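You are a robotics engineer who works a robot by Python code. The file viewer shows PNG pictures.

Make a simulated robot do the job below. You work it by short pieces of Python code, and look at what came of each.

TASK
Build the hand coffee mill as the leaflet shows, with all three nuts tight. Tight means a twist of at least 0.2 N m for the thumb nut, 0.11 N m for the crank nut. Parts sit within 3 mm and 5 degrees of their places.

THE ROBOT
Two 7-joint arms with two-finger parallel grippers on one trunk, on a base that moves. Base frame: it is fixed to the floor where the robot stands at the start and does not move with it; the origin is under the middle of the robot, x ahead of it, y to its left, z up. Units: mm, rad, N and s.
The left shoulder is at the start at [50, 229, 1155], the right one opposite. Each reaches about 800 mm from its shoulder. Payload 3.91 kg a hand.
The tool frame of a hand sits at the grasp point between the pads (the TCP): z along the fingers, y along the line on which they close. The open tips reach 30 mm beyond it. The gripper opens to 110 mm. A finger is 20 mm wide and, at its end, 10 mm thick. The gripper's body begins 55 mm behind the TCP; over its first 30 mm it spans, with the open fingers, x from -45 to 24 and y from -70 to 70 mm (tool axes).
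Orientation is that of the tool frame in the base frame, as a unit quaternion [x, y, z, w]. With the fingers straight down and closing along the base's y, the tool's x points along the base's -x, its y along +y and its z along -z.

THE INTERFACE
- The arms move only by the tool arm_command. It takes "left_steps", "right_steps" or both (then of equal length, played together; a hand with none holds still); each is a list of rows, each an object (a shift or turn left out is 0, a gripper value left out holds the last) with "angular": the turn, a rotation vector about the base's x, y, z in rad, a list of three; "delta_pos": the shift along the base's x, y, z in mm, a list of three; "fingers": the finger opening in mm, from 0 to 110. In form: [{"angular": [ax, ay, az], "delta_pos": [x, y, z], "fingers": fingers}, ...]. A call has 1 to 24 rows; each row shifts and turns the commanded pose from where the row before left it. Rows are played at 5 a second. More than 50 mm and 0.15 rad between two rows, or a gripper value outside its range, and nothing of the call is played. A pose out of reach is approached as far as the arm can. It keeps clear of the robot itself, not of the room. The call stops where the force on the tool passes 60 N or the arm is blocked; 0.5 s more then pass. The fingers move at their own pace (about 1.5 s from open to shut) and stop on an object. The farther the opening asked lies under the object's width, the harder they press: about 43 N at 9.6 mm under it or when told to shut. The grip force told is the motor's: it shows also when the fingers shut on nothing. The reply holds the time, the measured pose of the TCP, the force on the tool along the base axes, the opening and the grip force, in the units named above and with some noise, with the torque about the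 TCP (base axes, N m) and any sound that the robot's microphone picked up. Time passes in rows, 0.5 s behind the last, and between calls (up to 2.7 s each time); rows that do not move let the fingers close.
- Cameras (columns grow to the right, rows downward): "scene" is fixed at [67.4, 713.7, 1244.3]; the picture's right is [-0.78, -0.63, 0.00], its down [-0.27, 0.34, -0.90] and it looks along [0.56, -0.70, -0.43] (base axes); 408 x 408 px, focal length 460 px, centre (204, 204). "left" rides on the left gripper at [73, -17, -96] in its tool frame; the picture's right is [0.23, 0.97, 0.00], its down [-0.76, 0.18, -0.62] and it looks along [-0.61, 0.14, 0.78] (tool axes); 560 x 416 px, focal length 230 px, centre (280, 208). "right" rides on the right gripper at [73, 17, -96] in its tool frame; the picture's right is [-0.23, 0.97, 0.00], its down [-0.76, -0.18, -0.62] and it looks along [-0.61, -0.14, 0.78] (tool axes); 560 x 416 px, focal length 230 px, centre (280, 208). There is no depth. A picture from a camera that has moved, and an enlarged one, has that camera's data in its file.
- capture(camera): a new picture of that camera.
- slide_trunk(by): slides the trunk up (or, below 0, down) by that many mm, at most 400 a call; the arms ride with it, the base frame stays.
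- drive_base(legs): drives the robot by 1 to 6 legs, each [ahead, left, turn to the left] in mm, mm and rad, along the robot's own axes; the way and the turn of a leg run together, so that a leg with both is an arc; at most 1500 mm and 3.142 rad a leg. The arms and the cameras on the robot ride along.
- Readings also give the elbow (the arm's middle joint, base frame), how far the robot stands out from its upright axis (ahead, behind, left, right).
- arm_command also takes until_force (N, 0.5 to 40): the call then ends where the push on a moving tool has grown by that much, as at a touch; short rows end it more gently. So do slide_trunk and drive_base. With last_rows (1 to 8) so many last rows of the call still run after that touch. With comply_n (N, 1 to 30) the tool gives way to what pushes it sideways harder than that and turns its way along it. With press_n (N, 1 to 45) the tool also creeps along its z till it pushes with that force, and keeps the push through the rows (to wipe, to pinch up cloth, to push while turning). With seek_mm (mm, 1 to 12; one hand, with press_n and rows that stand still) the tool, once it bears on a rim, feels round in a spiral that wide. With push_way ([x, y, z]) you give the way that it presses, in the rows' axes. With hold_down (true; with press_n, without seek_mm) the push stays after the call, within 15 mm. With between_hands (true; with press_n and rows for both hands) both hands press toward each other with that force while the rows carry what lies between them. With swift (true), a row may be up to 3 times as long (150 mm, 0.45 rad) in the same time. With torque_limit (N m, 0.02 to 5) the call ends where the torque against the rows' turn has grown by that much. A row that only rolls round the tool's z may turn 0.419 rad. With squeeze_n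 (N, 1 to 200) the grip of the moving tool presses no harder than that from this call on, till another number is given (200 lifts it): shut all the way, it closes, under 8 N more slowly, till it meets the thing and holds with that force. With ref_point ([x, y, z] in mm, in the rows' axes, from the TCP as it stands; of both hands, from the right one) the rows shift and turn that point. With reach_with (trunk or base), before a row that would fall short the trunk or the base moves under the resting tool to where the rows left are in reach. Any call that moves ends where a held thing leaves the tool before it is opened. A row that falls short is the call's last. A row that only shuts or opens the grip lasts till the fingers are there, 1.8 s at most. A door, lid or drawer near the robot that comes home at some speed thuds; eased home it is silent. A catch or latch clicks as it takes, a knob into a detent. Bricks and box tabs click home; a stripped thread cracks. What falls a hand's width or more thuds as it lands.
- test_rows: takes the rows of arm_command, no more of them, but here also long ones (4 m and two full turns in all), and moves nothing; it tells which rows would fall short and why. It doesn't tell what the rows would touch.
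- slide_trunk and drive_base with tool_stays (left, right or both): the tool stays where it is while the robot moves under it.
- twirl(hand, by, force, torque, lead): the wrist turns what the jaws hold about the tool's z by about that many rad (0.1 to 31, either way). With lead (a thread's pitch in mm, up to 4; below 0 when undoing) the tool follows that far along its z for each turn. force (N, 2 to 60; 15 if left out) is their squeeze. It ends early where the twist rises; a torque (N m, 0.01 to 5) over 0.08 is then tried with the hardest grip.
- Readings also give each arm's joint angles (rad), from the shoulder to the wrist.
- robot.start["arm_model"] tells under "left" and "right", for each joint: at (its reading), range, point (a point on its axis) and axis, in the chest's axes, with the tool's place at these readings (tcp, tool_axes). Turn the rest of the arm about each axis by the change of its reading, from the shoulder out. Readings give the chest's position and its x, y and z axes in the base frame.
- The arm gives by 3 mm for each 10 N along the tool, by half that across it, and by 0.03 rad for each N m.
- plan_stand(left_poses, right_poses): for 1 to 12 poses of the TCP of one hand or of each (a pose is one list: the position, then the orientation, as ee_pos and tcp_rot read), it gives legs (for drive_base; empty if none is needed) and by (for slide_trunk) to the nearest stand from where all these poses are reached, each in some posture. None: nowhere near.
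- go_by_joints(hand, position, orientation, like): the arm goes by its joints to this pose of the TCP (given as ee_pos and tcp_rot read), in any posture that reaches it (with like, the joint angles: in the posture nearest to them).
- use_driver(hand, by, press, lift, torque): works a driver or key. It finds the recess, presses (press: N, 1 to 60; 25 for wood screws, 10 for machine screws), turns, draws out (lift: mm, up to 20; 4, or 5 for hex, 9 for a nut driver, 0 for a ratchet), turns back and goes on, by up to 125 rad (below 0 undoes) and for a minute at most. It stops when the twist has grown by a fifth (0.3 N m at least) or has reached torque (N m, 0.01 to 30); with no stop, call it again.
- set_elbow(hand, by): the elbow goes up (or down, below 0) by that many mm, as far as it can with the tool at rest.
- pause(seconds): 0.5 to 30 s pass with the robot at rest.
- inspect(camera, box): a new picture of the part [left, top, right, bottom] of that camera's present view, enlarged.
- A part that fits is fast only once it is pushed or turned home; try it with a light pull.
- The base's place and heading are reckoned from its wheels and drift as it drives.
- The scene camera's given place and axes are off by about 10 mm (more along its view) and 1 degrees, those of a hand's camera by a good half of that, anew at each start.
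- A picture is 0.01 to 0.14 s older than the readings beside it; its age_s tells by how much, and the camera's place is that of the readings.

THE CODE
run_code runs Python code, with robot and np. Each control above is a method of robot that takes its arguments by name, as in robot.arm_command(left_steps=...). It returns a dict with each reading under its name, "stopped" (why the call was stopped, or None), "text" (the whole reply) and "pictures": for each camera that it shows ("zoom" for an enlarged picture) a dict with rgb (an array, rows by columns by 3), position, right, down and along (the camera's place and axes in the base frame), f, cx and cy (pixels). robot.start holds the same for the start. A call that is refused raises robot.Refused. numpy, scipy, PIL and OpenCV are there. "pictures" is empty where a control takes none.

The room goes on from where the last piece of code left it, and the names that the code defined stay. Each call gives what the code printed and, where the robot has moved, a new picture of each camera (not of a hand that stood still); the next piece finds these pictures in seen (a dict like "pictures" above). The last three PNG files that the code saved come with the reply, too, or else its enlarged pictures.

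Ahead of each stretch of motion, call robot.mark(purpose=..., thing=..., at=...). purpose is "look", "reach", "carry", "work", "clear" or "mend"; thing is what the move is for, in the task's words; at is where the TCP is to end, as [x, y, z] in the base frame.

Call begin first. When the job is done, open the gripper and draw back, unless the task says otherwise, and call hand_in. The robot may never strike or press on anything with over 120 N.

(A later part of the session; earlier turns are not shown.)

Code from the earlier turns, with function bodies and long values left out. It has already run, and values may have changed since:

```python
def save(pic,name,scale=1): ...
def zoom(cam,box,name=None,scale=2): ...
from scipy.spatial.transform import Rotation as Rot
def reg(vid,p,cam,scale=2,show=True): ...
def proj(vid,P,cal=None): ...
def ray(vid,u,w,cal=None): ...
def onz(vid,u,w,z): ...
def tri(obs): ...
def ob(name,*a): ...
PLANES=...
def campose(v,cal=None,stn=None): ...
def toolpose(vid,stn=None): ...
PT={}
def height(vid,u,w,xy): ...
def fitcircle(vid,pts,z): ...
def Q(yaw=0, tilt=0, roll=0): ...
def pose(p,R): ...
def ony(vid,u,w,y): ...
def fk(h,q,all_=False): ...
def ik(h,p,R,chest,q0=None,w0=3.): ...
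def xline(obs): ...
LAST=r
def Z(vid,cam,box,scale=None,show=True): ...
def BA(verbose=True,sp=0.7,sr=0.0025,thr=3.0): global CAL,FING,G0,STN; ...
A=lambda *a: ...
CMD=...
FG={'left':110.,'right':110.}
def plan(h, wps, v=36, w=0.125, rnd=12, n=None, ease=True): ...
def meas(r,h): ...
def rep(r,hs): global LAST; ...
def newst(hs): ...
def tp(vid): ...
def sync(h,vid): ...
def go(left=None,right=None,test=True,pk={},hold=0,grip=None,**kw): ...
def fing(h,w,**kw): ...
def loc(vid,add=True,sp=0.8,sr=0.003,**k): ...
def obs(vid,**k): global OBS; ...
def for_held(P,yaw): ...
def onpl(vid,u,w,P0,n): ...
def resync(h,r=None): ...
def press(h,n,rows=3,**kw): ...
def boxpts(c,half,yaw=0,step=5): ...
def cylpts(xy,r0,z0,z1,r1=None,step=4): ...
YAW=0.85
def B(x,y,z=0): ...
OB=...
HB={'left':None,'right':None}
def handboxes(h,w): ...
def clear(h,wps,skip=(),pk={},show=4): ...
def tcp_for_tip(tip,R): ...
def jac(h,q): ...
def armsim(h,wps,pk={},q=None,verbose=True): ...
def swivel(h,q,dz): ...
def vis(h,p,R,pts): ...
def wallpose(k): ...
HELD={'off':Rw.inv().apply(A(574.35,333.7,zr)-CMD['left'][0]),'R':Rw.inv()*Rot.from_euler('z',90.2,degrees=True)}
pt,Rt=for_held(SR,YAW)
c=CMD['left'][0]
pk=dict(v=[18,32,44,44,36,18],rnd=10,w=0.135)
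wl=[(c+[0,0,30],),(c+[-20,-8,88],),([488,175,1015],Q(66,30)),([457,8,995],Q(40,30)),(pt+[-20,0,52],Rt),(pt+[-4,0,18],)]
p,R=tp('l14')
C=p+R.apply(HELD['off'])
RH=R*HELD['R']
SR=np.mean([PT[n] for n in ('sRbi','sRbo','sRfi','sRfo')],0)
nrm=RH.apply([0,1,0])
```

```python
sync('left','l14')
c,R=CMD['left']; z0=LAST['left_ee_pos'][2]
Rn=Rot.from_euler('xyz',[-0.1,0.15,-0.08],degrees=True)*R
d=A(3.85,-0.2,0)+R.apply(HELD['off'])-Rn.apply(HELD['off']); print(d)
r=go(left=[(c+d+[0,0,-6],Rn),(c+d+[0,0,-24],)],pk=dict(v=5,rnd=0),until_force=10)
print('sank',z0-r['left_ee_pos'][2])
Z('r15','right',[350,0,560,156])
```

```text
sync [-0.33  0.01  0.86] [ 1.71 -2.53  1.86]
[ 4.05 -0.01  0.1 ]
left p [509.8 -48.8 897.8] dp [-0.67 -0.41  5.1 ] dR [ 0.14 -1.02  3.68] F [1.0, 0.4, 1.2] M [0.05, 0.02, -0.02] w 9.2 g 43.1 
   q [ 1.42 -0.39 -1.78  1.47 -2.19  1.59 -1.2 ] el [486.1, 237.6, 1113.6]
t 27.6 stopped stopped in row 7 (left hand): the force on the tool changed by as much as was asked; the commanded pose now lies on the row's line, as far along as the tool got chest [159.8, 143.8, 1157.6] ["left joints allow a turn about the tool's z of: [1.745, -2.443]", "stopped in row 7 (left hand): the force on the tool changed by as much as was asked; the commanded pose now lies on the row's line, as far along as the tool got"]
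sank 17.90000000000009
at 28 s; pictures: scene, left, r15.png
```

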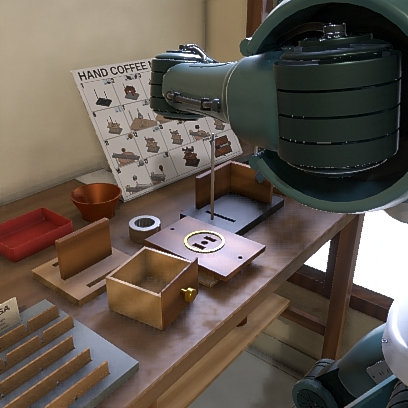

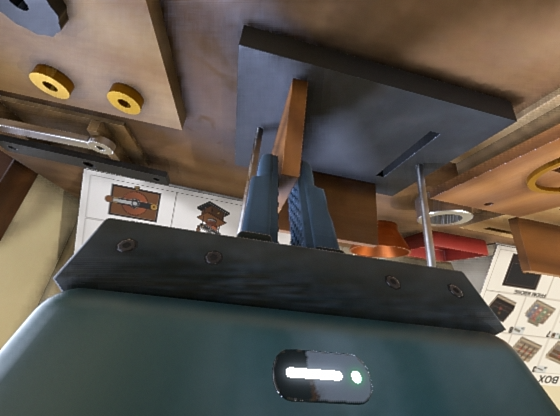

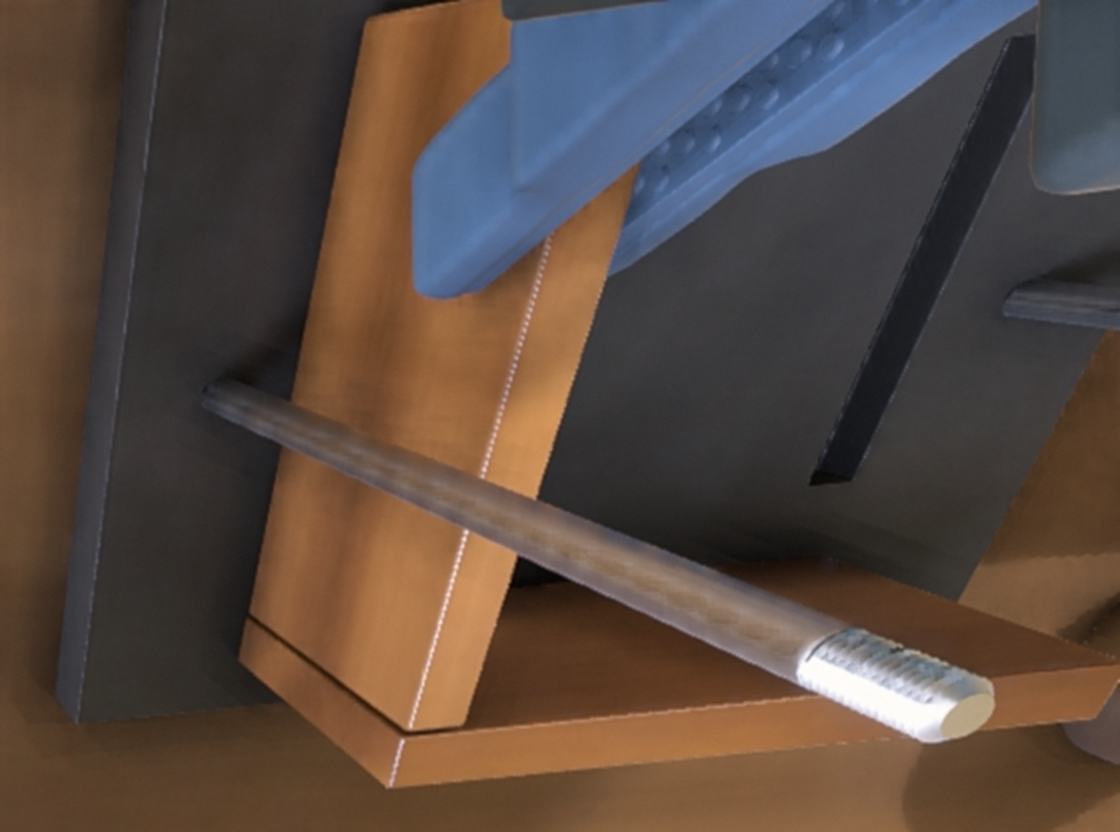

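```python
resync('left'); HB['left']=None
OB['wallR']=boxpts(B(-4.9,-55,35),A(49.2,4.5,35),YAW)
c=CMD['left'][0]; FG['left']=30
w2c,w2y=wallpose('2'); print(w2c,w2y)
Rg=Q(90.1,30); pg=tcp_for_tip([619.2,333.7-24,883.05-19],Rg)
wl=[(c+[-15,0,38],),([485,60,985],Q(25,30)),([540,215,1000],Q(68,30)),(pg+[-6,-6,72],Rg,34),(pg+[0,0,40],)]
pk=dict(v=[22,44,44,40,20],rnd=10,w=0.135)
clear('left',wl,pk=pk,show=6)
robot.mark(purpose='clear',thing='first side wall',at=(c+[-15,0,38]).tolist())
r=fing('left',30)
robot.mark(purpose='reach',thing='second side wall',at=pg.tolist())
r=go(left=wl,pk=pk)
Z('l15','left',[130,0,430,230])
for n in PLANES['walls'][4:8]+PLANES['rack']+['wBR']: print(n,proj('l15',PT[n]))
```

```text
[618.88 333.46 883.19] 90.0949757032039
left 17 rows; wallR/tip1 10@0, rodR/tip-1 19@0, rodL/tip-1 19@7, w2/tip-1 21@16, base/tip1 50@0, drawer/tip1 65@16, back/tip1 67@0, table/tip1 68@0
left p [508.9 -49.4 897.2] dp [-0.9 -0.6 -0.6] dR [-5.69  5.26  2.11] F [0.1, -0.3, 1.1] M [-0.01, -0.01, 0.01] w 30.2 g 0.1 
   q [ 1.42 -0.38 -1.77  1.48 -2.19  1.58 -1.2 ] el [486.1, 237.6, 1113.6]
t 28.1 stopped None chest [159.8, 143.6, 1157.6] ["left joints allow a turn about the tool's z of: [1.745, -2.443]"]
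left p [619.5 297.  930.1] dp [0.27 2.3  0.07] dR [-4.49 -1.   -3.48] F [0.4, 0.6, -0.4] M [-0.04, -0.03, -0.02] w 33.9 g 0.0 
   q [ 1.78  0.32 -2.05  1.62 -1.55  1.65 -0.33] el [501.9, 454.6, 1211.9]
t 32.1 stopped None chest [159.8, 143.7, 1157.9] ["left joints allow a turn about the tool's z of: [2.618, -3.316]"]
w2FR [655.89 429.74]
w2BR [600.62 417.25]
w2FL [546.89 688.39]
w2BL [513.71 682.61]
rackFL [732.83 551.25]
rackBR [322.95 -67.23]
rackFR [1004.34  140.37]
wBR [1084.29  392.92]
at 32 s; pictures: scene, left, l15.png
```

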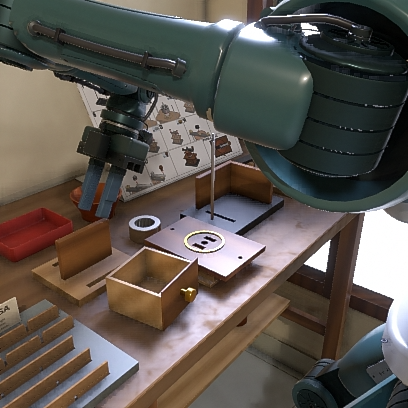

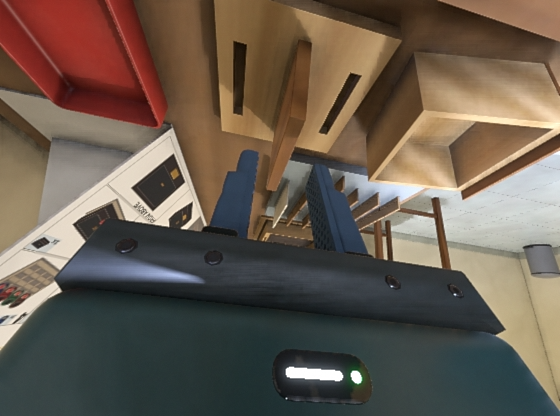

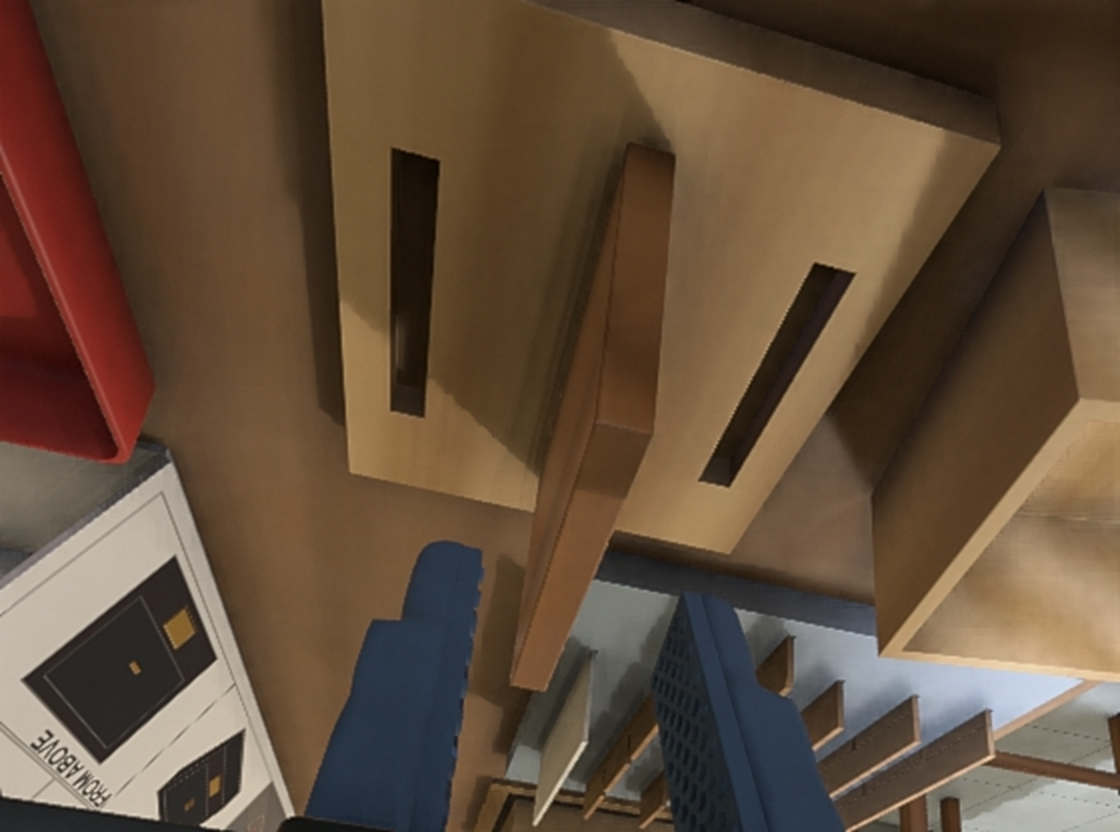

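```python
p,R=loc('l15',w2FR=(653,434),w2BR=(597,421),w2FL=(545,692),w2BL=(510,686),rackFL=(729,555),rackFR=(1001,145),wBR=(1081,397))
sync('left','l15'); zr=PT['rackFR'][2]
lo=[onz('l15',*uv,zr) for uv in ((675,155),(628,143))]; print(lo)
pg=tcp_for_tip([619.05,333.5-24,883.2-19],Rg)
r=go(left=[(pg,Rg,24)],pk=dict(v=16),hold=1,grip=0)
Z('l16','left',[130,0,430,230])
for n in PLANES['walls'][4:8]+PLANES['rack']+['wBR']: print(n,proj('l16',PT[n]))
```

```text
loc [-0.22  0.06 -0.53] [-2.45  0.37  1.76] res {}
 tool [619.89 296.31 929.63] vs cmd [ 0.66  1.61 -0.4 ] [-6.22  0.27 -1.89]
sync [ 0.66  1.61 -0.4 ] [-6.22  0.27 -1.89]
[array([614.37, 284.67, 813.26]), array([623.72, 284.92, 813.26])]
left p [618.4 291.2 889.6] dp [-0.68 -3.3  -0.58] dR [ 2.71 -6.19 -0.48] F [0.0, 0.1, 0.0] M [0.02, 0.0, 0.03] w 9.4 g 42.9 
   q [ 1.7   0.29 -2.08  1.59 -1.61  1.6  -0.29] el [509.9, 445.3, 1187.6]
t 34.1 stopped None chest [159.9, 143.7, 1157.9] ["left joints allow a turn about the tool's z of: [2.618, -3.316]"]
w2FR [619.64 669.51]
w2BR [558.68 657.93]
w2FL [520.17 837.75]
w2BL [485.07 832.27]
rackFL [720.99 666.42]
rackBR [258.01 117.73]
rackFR [1006.37  323.56]
wBR [1090.59  604.04]
at 34 s; pictures: scene, left, l16.png
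```

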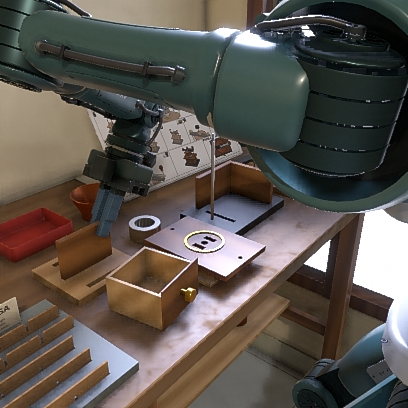

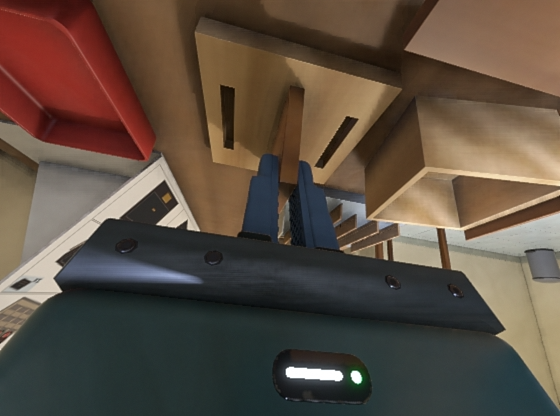

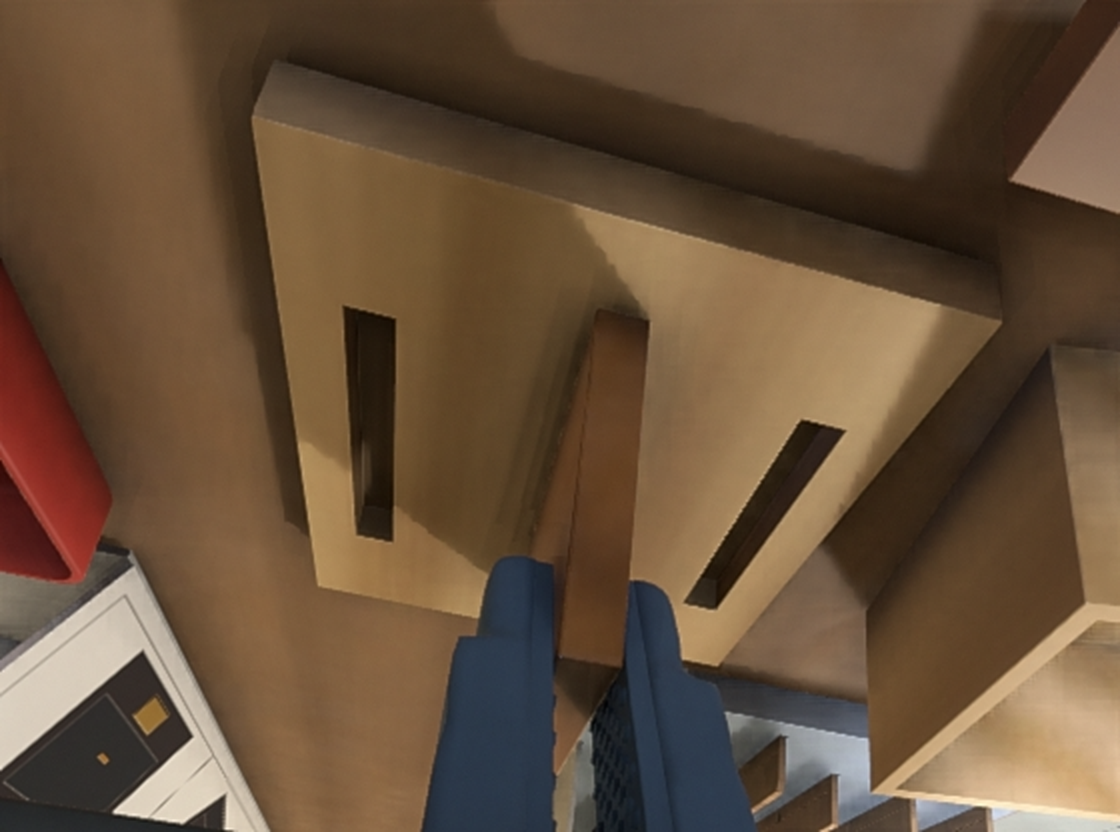

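```python
p,R=loc('l16',rackFL=(718,666),rackBR=(252,116),rackFR=(1002,323),wBR=(1085,603))
sync('left','l16')
e=[onz('l16',620,669,883.2),onz('l16',558,657,883.2),onz('l16',649,321,zr),onz('l16',598,309,zr)]; print(e)
wc=np.mean(e,0); wc=A(wc[0],wc[1]+49.1,zr); print(wc)
Rw=CMD['left'][1]
HELD={'off':Rw.inv().apply(wc-CMD['left'][0]),'R':Rw.inv()*Rot.from_euler('z',90.1,degrees=True)}
HB['left']=(Rw.inv().apply(wc+[0,0,31]-CMD['left'][0]),A(49.3,4.5,39),HELD['R'],9)
SL=np.mean([PT[n] for n in ('sLbi','sLbo','sLfi','sLfo')],0)
pt,Rt=for_held(SL,YAW); print(pt)
OB.pop('w2'); c=CMD['left'][0]
wl=[(c+[0,0,30],),(c+[-30,-8,85],),([490,195,1000],Q(48,30)),([440,80,975],Q(8,30)),(pt+[-48,-4,55],Rt),(pt+[-4,0,18],)]
pk=dict(v=[18,32,44,44,30,20],rnd=10,w=0.135)
clear('left',wl,pk=pk,show=6); armsim('left',wl,pk=pk); go(left=wl,pk=pk,test='only')
```

```text
loc [-0.61 -0.03 -0.02] [0.09 0.68 1.31] res {}
 tool [618.12 291.7  888.82] vs cmd [-0.96 -2.8  -1.36] [ 4.29 -4.71 -1.8 ]
sync [-0.96 -2.8  -1.36] [ 4.29 -4.71 -1.8 ]
[array([613.59, 284.07, 883.2 ]), array([622.9 , 284.13, 883.2 ]), array([614.39, 284.33, 813.26]), array([623.7 , 284.57, 813.26])]
[618.65 333.37 813.26]
[505.53  62.48 895.08]
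left 20 rows; back/held 6@19, table/held 6@0, rodL/held 10@15, base/held 10@19, drawer/held 37@6, deck/held 52@3, rodR/body 70@19, ring/held 70@2
left q end [ 1.8  -0.15 -1.98  1.95 -1.99  1.35 -0.92] elbow end [ 507.56  308.82 1219.66] min y [ 498.92  297.93 1243.77] joint margin [1.02 0.22 0.49 0.37 0.87 0.28 2.08]
TEST 20 every row is in reach
at 34 s; pictures: scene
```

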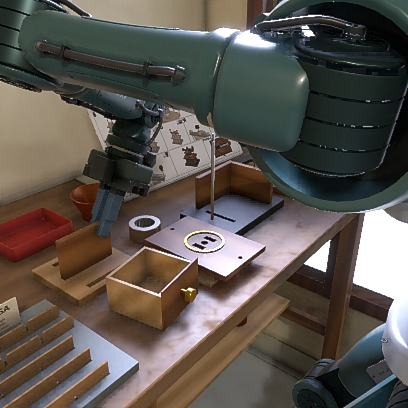

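```python
wc=A(619.05,333.5,zr)
HELD={'off':Rw.inv().apply(wc-CMD['left'][0]),'R':Rw.inv()*Rot.from_rotvec([0,-0.007,0])*Rot.from_euler('z',90.1,degrees=True)}
pt,Rt=for_held(SL,YAW)
wl=[(c+[0,0,30],),(c+[-30,-8,85],),([486,195,1000],Q(48,30)),([436,72,975],Q(6,30)),(pt+[-48,-9,55],Rt),(pt+[-4,0,18],)]
clear('left',wl,pk=pk,show=4)
robot.mark(purpose='carry',thing='second side wall',at=pt.tolist())
r=go(left=wl,pk=pk)
Z('l17','left',[110,0,410,230]); newst(['right']); Z('r16','right',[370,0,560,141])
```

```text
left 21 rows; back/held 6@20, table/held 6@0, base/held 10@20, rodL/held 12@20, drawer/held 37@6, deck/held 52@3
left p [501.   63.4 912.2] dp [-0.4   1.05 -0.89] dR [5.99 2.06 9.93] F [0.0, 0.3, -1.1] M [-0.01, 0.03, -0.03] w 9.3 g 43.2 
   q [ 1.81 -0.16 -1.99  1.94 -1.97  1.36 -0.92] el [506.2, 303.7, 1224.3]
t 38.9 stopped None chest [159.3, 143.3, 1157.9] ["left joints allow a turn about the tool's z of: [2.094, -4.363]"]
at 39 s; pictures: scene, left, l17.png, r16.png
```

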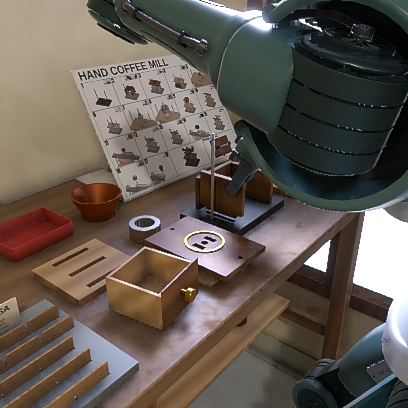

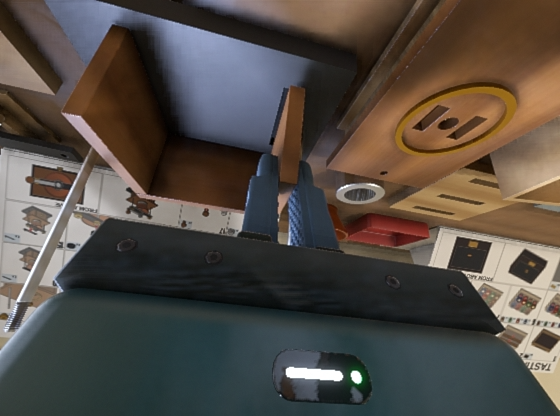

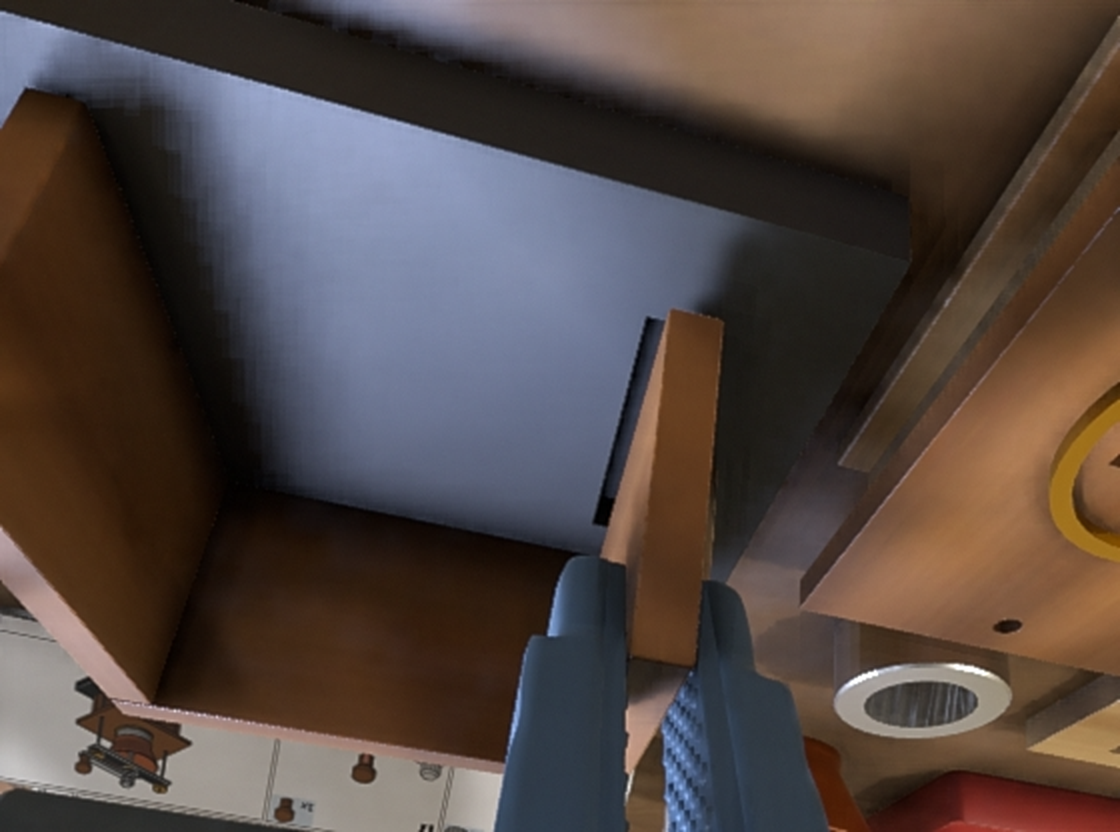

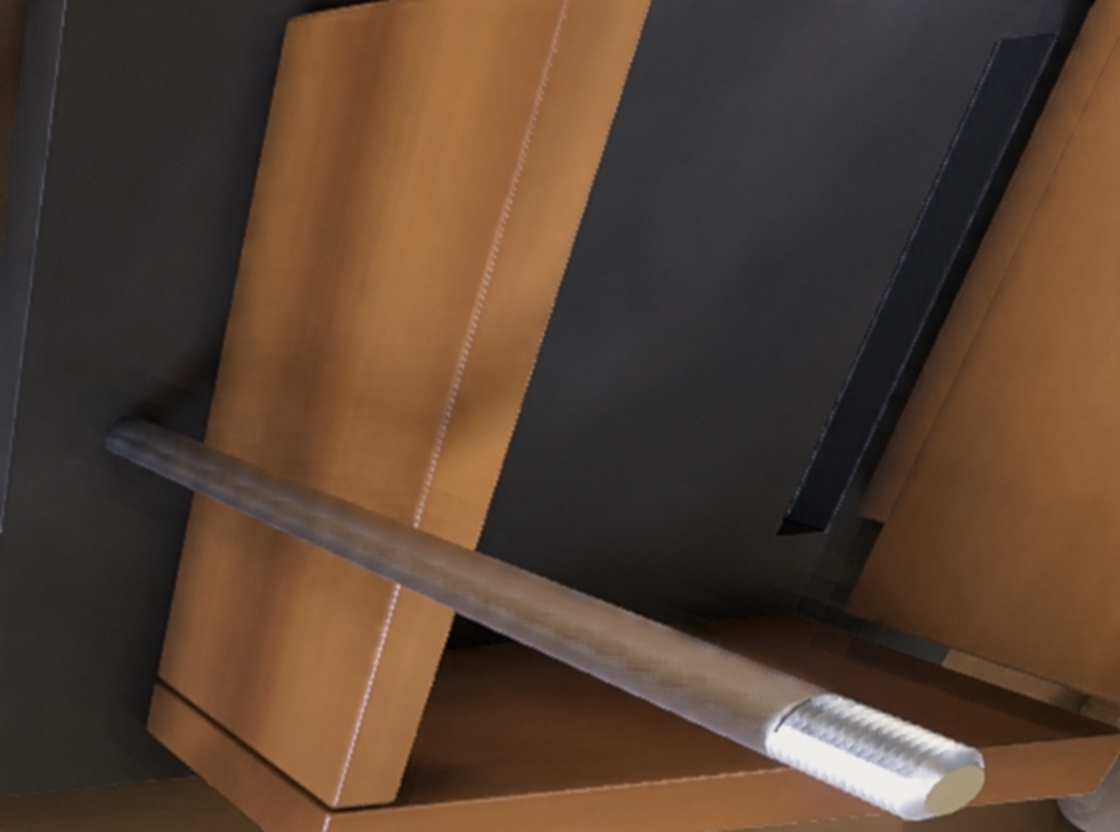

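```python
p,R=loc('l17',bFL=(910,262),sLfi=(646,317),sLbi=(592,524),dBR=(802,608),dhB=(1007,626))
C=p+R.apply(HELD['off']); RH=R*HELD['R']; print('held centre',C,RH.as_euler('xyz',degrees=True),'slot',SL)
_=loc('r16',sLfi=(996,40),sLfo=(1057,33),sLbi=(776,535),sLbo=(826,530),rodRtop=(954,791))
nrm=RH.apply([0,1,0])
for uv in ((860,518),(845,610)): print(uv,onpl('r16',*uv,C-4.4*nrm,nrm))
print(onz('l17',671,309,C[2]),onz('l17',724,320,C[2]),PT['sLbi'])
```

```text
loc [-0.8   0.08 -0.39] [0.23 1.13 0.13] res {}
 tool [501.05  63.64 913.01] vs cmd [-0.35  1.28 -0.08] [8.57 1.95 8.36]
held centre [542.7   64.78 837.37] [0.49 0.1  1.33] slot [547.2   62.5  819.53]
loc [-0.31 -0.66  0.38] [ 1.58  1.68 -1.51] res {'sLfo': [1.8, -2.2]}
 tool [ 568.68 -192.31 1011.21] vs cmd [-1.32 -0.31  1.21] [ 1.43 -0.61 -3.3 ]
(860, 518) [577.49  61.23 832.18]
(845, 610) [591.63  61.51 837.85]
[493.85  59.18 837.37] [493.23  68.79 837.37] [582.75  58.43 819.51]
at 39 s; pictures: none, as the robot has not moved
```

```python
sync('left','l17')
c,R=CMD['left']; z0=LAST['left_ee_pos'][2]
Rn=Rot.from_euler('xyz',[-0.45,-0.1,-0.35],degrees=True)*R
d=A(4.6,-2.4,0)+R.apply(HELD['off'])-Rn.apply(HELD['off']); print(d)
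r=go(left=[(c+d+[0,0,-5],Rn),(c+d+[0,0,-23],)],pk=dict(v=5,rnd=0),until_force=10)
print('sank',z0-r['left_ee_pos'][2])
Z('r17','right',[370,0,560,141]); Z('s14','scene',[180,140,290,250])
```

```text
sync [-0.35  1.28 -0.08] [8.57 1.95 8.36]
[ 4.47 -1.55 -0.07]
left p [504.9  62.4 895.3] dp [-0.62  0.31  5.35] dR [-1.22 -0.66 -6.5 ] F [-0.3, 0.6, 1.0] M [0.0, -0.02, 0.03] w 9.3 g 42.6 
   q [ 1.77 -0.17 -2.04  1.91 -2.02  1.33 -0.91] el [509.3, 302.6, 1209.7]
t 41.1 stopped stopped in row 7 (left hand): the force on the tool changed by as much as was asked; the commanded pose now lies on the row's line, as far along as the tool got chest [159.2, 143.4, 1157.8] ["left joints allow a turn about the tool's z of: [2.094, -4.538]", "stopped in row 7 (left hand): the force on the tool changed by as much as was asked; the commanded pose now lies on the row's line, as far along as the tool got"]
sank 16.90000000000009
at 41 s; pictures: scene, left, r17.png, s14.png
```

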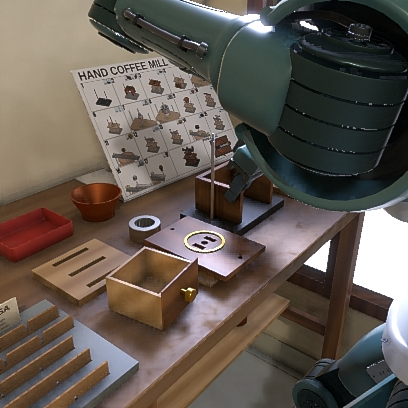

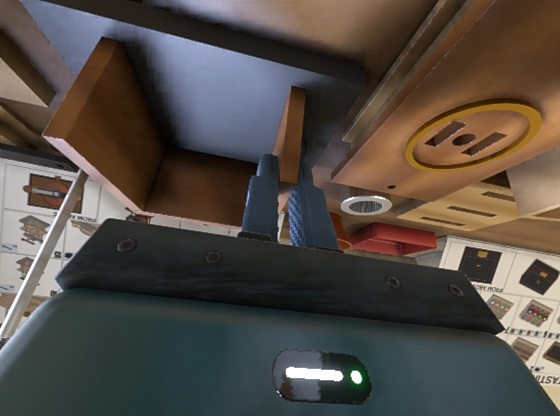

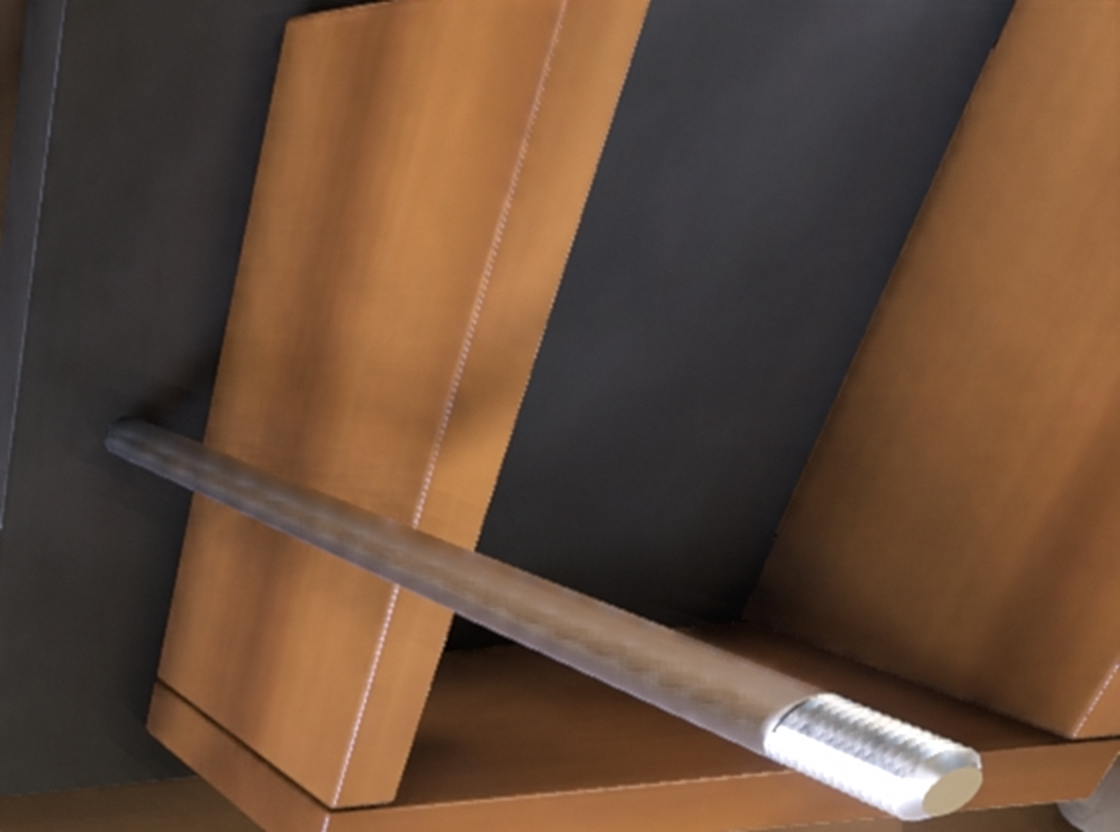

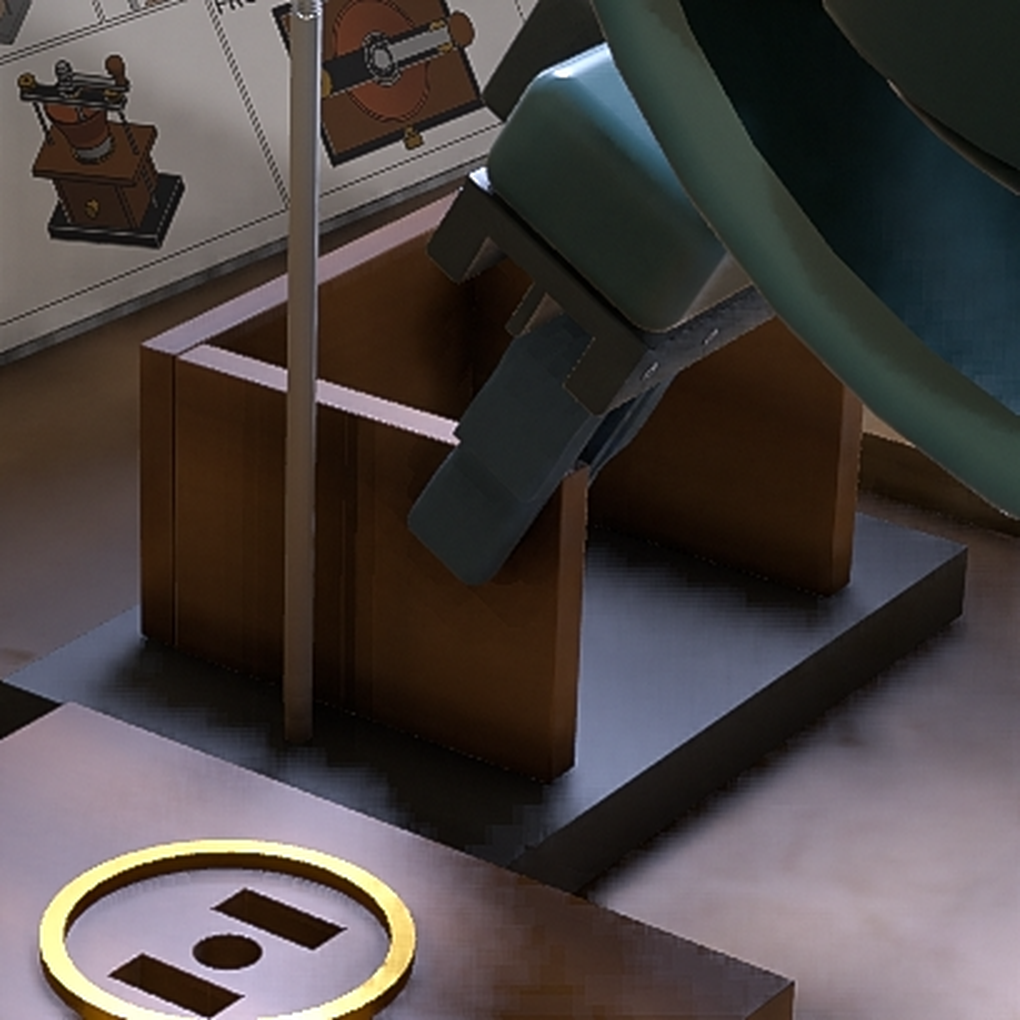

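```python
resync('left'); HB['left']=None
OB['wallL']=boxpts(B(-4.9,55,35),A(49.2,4.5,35),YAW)
DC=PT['dC'].copy(); print(DC,PT['dhF'],PT['dhB'])
for z in (2,3,4): print(z,fitcircle('s1',[(83,672),(130,609),(262,580),(390,606),(442,675),(390,740),(262,768),(135,741)],DC[2]+z))
c=CMD['left'][0]; FG['left']=30
pg=A(DC[0],DC[1],DC[2]+30)
wl=[(c+[-15,0,38],),([478,110,950],Q(0,18),50),(pg+[0,0,55],Q(0.1),82),(pg+[0,0,22],)]
pk=dict(v=[22,36,36,20],rnd=10)
clear('left',wl,pk=pk,show=6)
robot.mark(purpose='clear',thing='second side wall',at=(c+[-15,0,38]).tolist())
r=fing('left',30)
robot.mark(purpose='reach',thing='top plate',at=pg.tolist())
r=go(left=wl,pk=pk)
Z('l18','left',[110,0,450,253])
for n in PLANES['deck']: print(n,proj('l18',PT[n]))
```

```text
[494.12 178.44 833.38] [419.17 178.45 833.39] [569.06 178.55 833.34]
2 (array([496.6 , 175.32]), np.float64(35.47154180692647), np.float64(0.4116092212526965))
3 (array([495.56, 176.62]), np.float64(35.3854186970317), np.float64(0.4106098548770163))
4 (array([494.52, 177.92]), np.float64(35.29929558714719), np.float64(0.4096104884936338))
left 10 rows; wallL/tip-1 10@2, deck/tip1 18@9, rodL/body 21@6, drawer/fin1 35@9, base/tip-1 44@9, table/tip1 54@9, rodR/body 68@0, wallR/body 69@0
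left p [507.5  61.9 894.4] dp [ 2.6 -0.5 -0.9] dR [ 0.19 -0.65 -4.05] F [-0.1, 0.6, 0.1] M [0.04, 0.02, 0.01] w 30.3 g 0.2 
   q [ 1.77 -0.17 -2.04  1.91 -2.02  1.32 -0.92] el [509.3, 302.6, 1209.7]
t 42.0 stopped None chest [159.2, 143.4, 1157.9] ["left joints allow a turn about the tool's z of: [2.094, -4.538]"]
left p [496.  179.6 884.6] dp [ 1.88  1.16 -0.78] dR [-8.    3.99 -5.75] F [-0.6, -0.2, 0.3] M [-0.03, 0.03, -0.02] w 81.7 g 0.0 
   q [ 1.68  0.35 -1.97  2.03 -1.64  1.19 -1.47] el [506.8, 461.5, 1181.9]
t 44.5 stopped None chest [159.2, 143.3, 1157.9] ["left joints allow a turn about the tool's z of: [1.396, -4.538]"]
dFR [ 303.37 -156.24]
dFL [1046.96   78.49]
dBR [297.12 749.48]
dBL [691.72 810.1 ]
dhF [676.19  76.15]
dhB [508.01 749.54]
dC [568.73 505.41]
at 44 s; pictures: scene, left, l18.png
```

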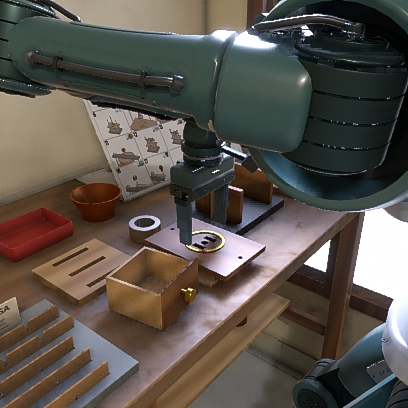

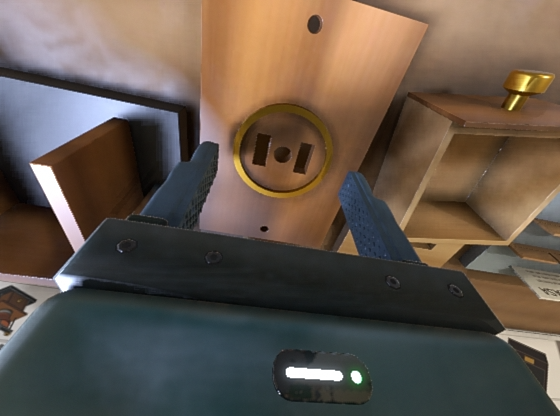

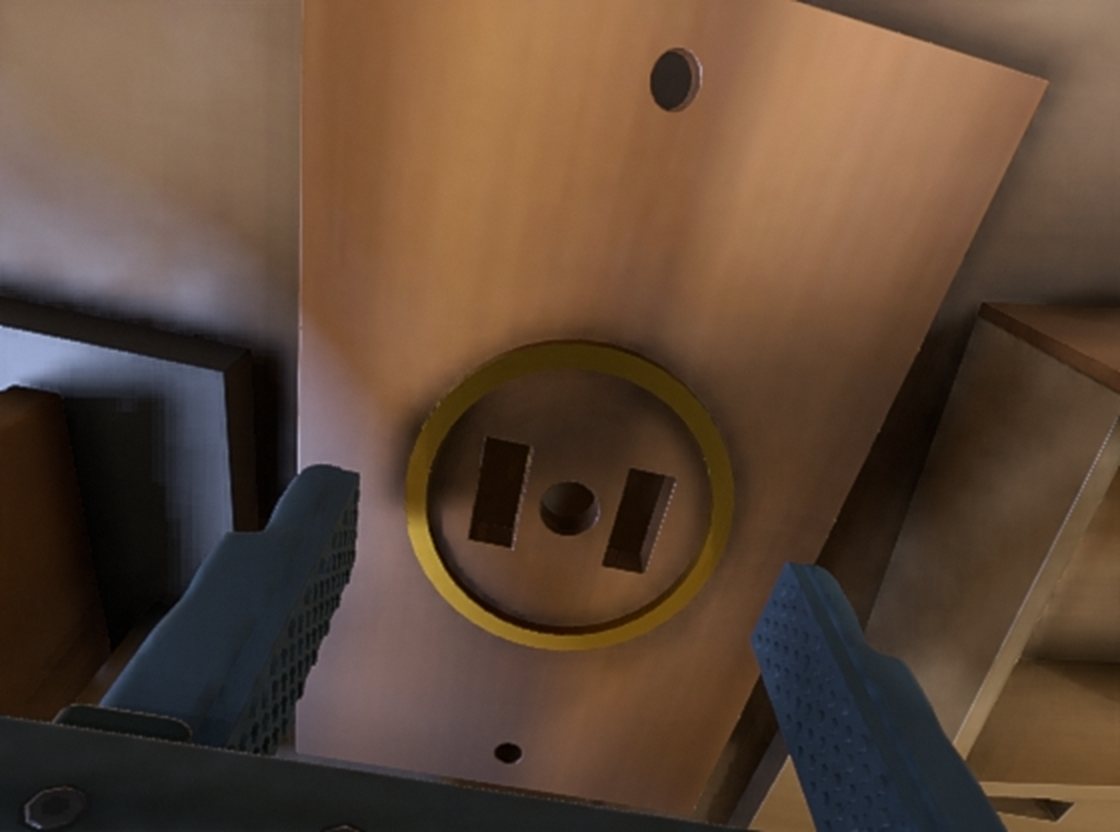

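```python
p,R=loc('l18',dFL=(1049,81),dhF=(676,79),dhB=(508,753),dC=(570,508),dBR=(296,752),bFL=(224,372))
sync('left','l18')
print(fitcircle('l18',[(650,80),(679,47),(703,78),(673,111)],DC[2]),fitcircle('l18',[(540,508),(572,481),(600,508),(567,535)],DC[2]))
r=go(left=[(pg+[0,0,6],Q(0.05),78),(pg+[0,0,-3],)],pk=dict(v=[5,3],rnd=0),until_force=3)
Z('l19','left',[110,0,450,253])
```

```text
loc [-0.19 -0.01 -0.56] [-0.91  1.32 -0.92] res {}
 tool [495.95 179.11 884.39] vs cmd [ 1.84  0.67 -0.99] [-6.33  3.33 -5.42]
sync [ 1.84  0.67 -0.99] [-6.33  3.33 -5.42]
(array([419.22, 178.41]), np.float64(4.071368561505275), np.float64(0.11826290961082009)) (array([494.13, 178.6 ]), np.float64(6.455540895693965), np.float64(0.09531407065440689))
left p [493.5 177.  863.8] dp [-0.62 -1.44  3.42] dR [-4.   -2.    5.13] F [0.2, -0.1, 0.7] M [0.02, -0.01, 0.02] w 78.3 g 0.3 
   q [ 1.64  0.33 -2.    2.01 -1.69  1.17 -1.44] el [504.1, 455.0, 1171.8]
t 46.6 stopped stopped in row 8 (left hand): the force on the tool changed by as much as was asked; the commanded pose now lies on the row's line, as far along as the tool got chest [159.2, 143.4, 1157.8] ["left joints allow a turn about the tool's z of: [1.571, -4.538]", "stopped in row 8 (left hand): the force on the tool changed by as much as was asked; the commanded pose now lies on the row's line, as far along as the tool got"]
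at 47 s; pictures: scene, left, l19.png
```

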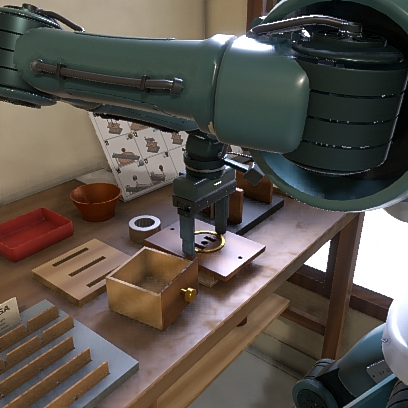

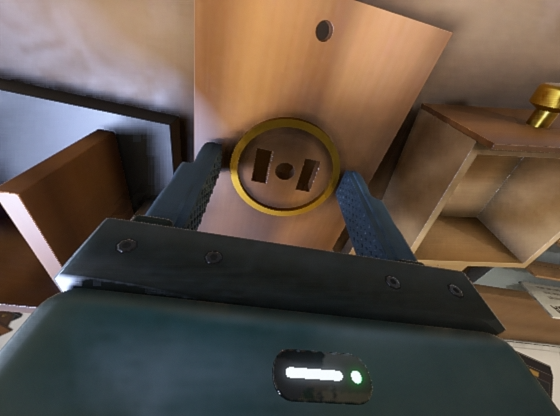

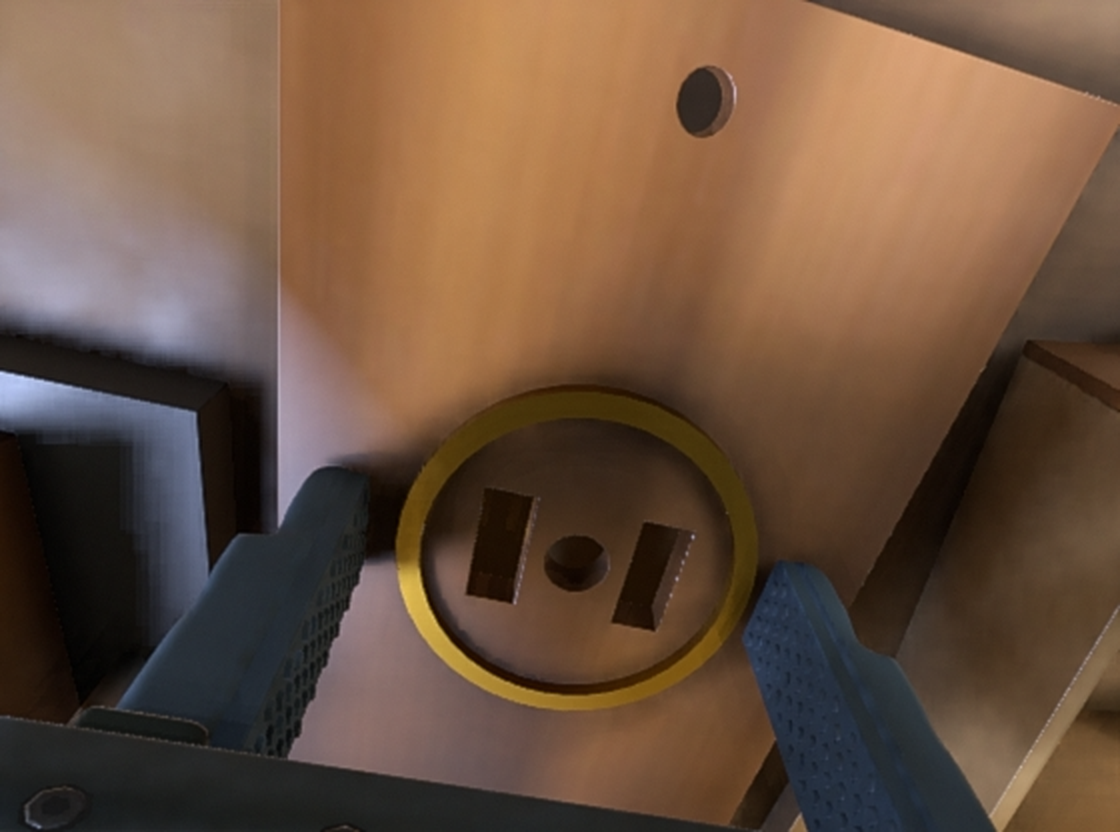

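```python
resync('left')
r=fing('left',50)
Z('l20','left',[110,0,470,267])
for n in PLANES['deck']+['bFL','wFR']: print(n,proj('l20',PT[n]))
```

```text
left p [494.  177.5 863.8] dp [0.5 0.5 0. ] dR [-2.   -0.    5.13] F [-0.4, -0.4, 0.4] M [0.02, 0.06, -0.01] w 69.2 g 43.1 
   q [ 1.64  0.33 -2.    2.01 -1.69  1.17 -1.44] el [504.1, 455.0, 1171.8]
t 47.2 stopped None chest [159.2, 143.3, 1157.9] ["left joints allow a turn about the tool's z of: [1.571, -4.538]"]
dFR [ 270.16 -166.27]
dFL [1073.05  100.66]
dBR [266.92 764.97]
dBL [666.19 823.81]
dhF [674.89  93.3 ]
dhB [481.77 766.22]
dC [548.8  531.74]
bFL [188.15 385.81]
wFR [1196.87  452.69]
at 47 s; pictures: scene, left, l20.png
```

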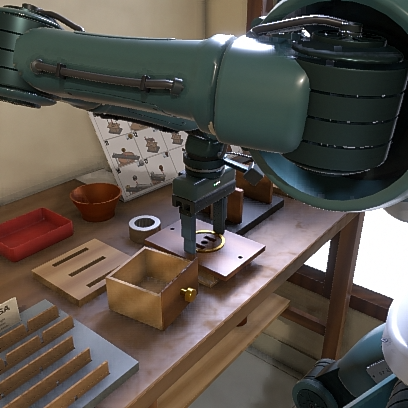

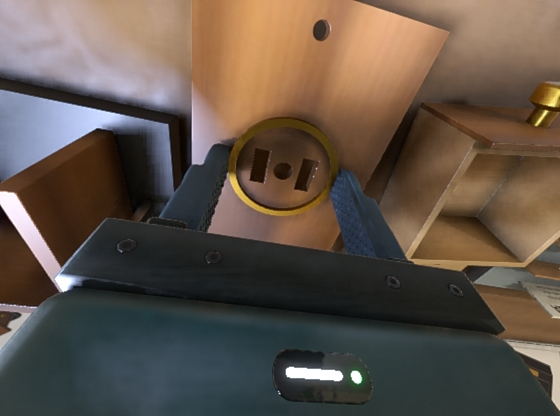

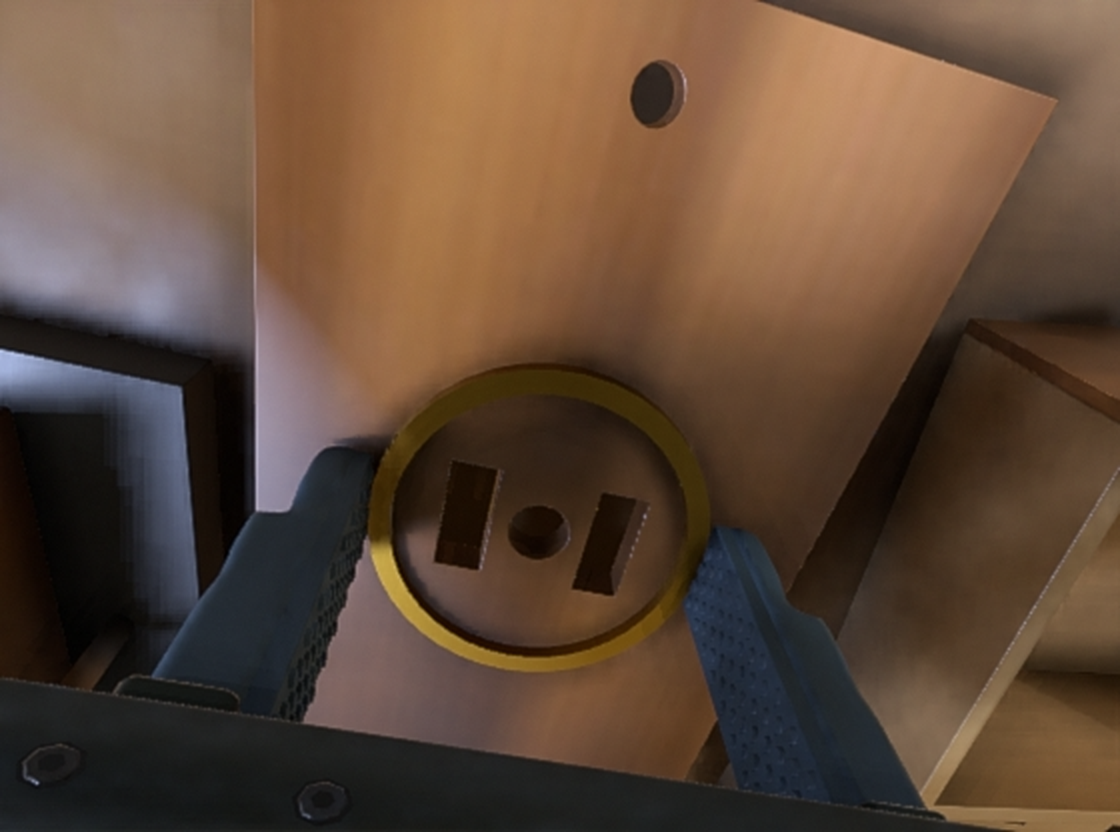

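```python
def intool(vid,u,w,z):
    p,R=tp(vid); c,d=ray(vid,u,w); c=R.inv().apply(c-p); d=R.inv().apply(d); return c+d*(z-c[2])/d[2]
for uv in ((659,94),(539,532),(1058,99)): print(intool('l20',*uv,30.2))
c=CMD['left'][0]
robot.mark(purpose='carry',thing='top plate',at=B(0,0,110).tolist())
r=go(left=[(c+[0,0,16],)],pk=dict(v=6))
Z('l21','left',[110,0,470,267])
```

```text
[74.56  0.3  30.2 ]
[ 0.13 -0.01 30.2 ]
[87.09 57.72 30.2 ]
left p [493.8 178.6 881.1] dp [0.3 1.6 1.3] dR [-4.   -2.    5.13] F [0.1, 0.1, -1.4] M [0.0, -0.02, 0.01] w 69.2 g 42.6 
   q [ 1.67  0.34 -1.97  2.04 -1.66  1.2  -1.44] el [509.5, 459.8, 1182.3]
t 48.5 stopped None chest [159.3, 143.4, 1157.9] ["left joints allow a turn about the tool's z of: [1.571, -4.538]"]
at 49 s; pictures: scene, left, l21.png
```

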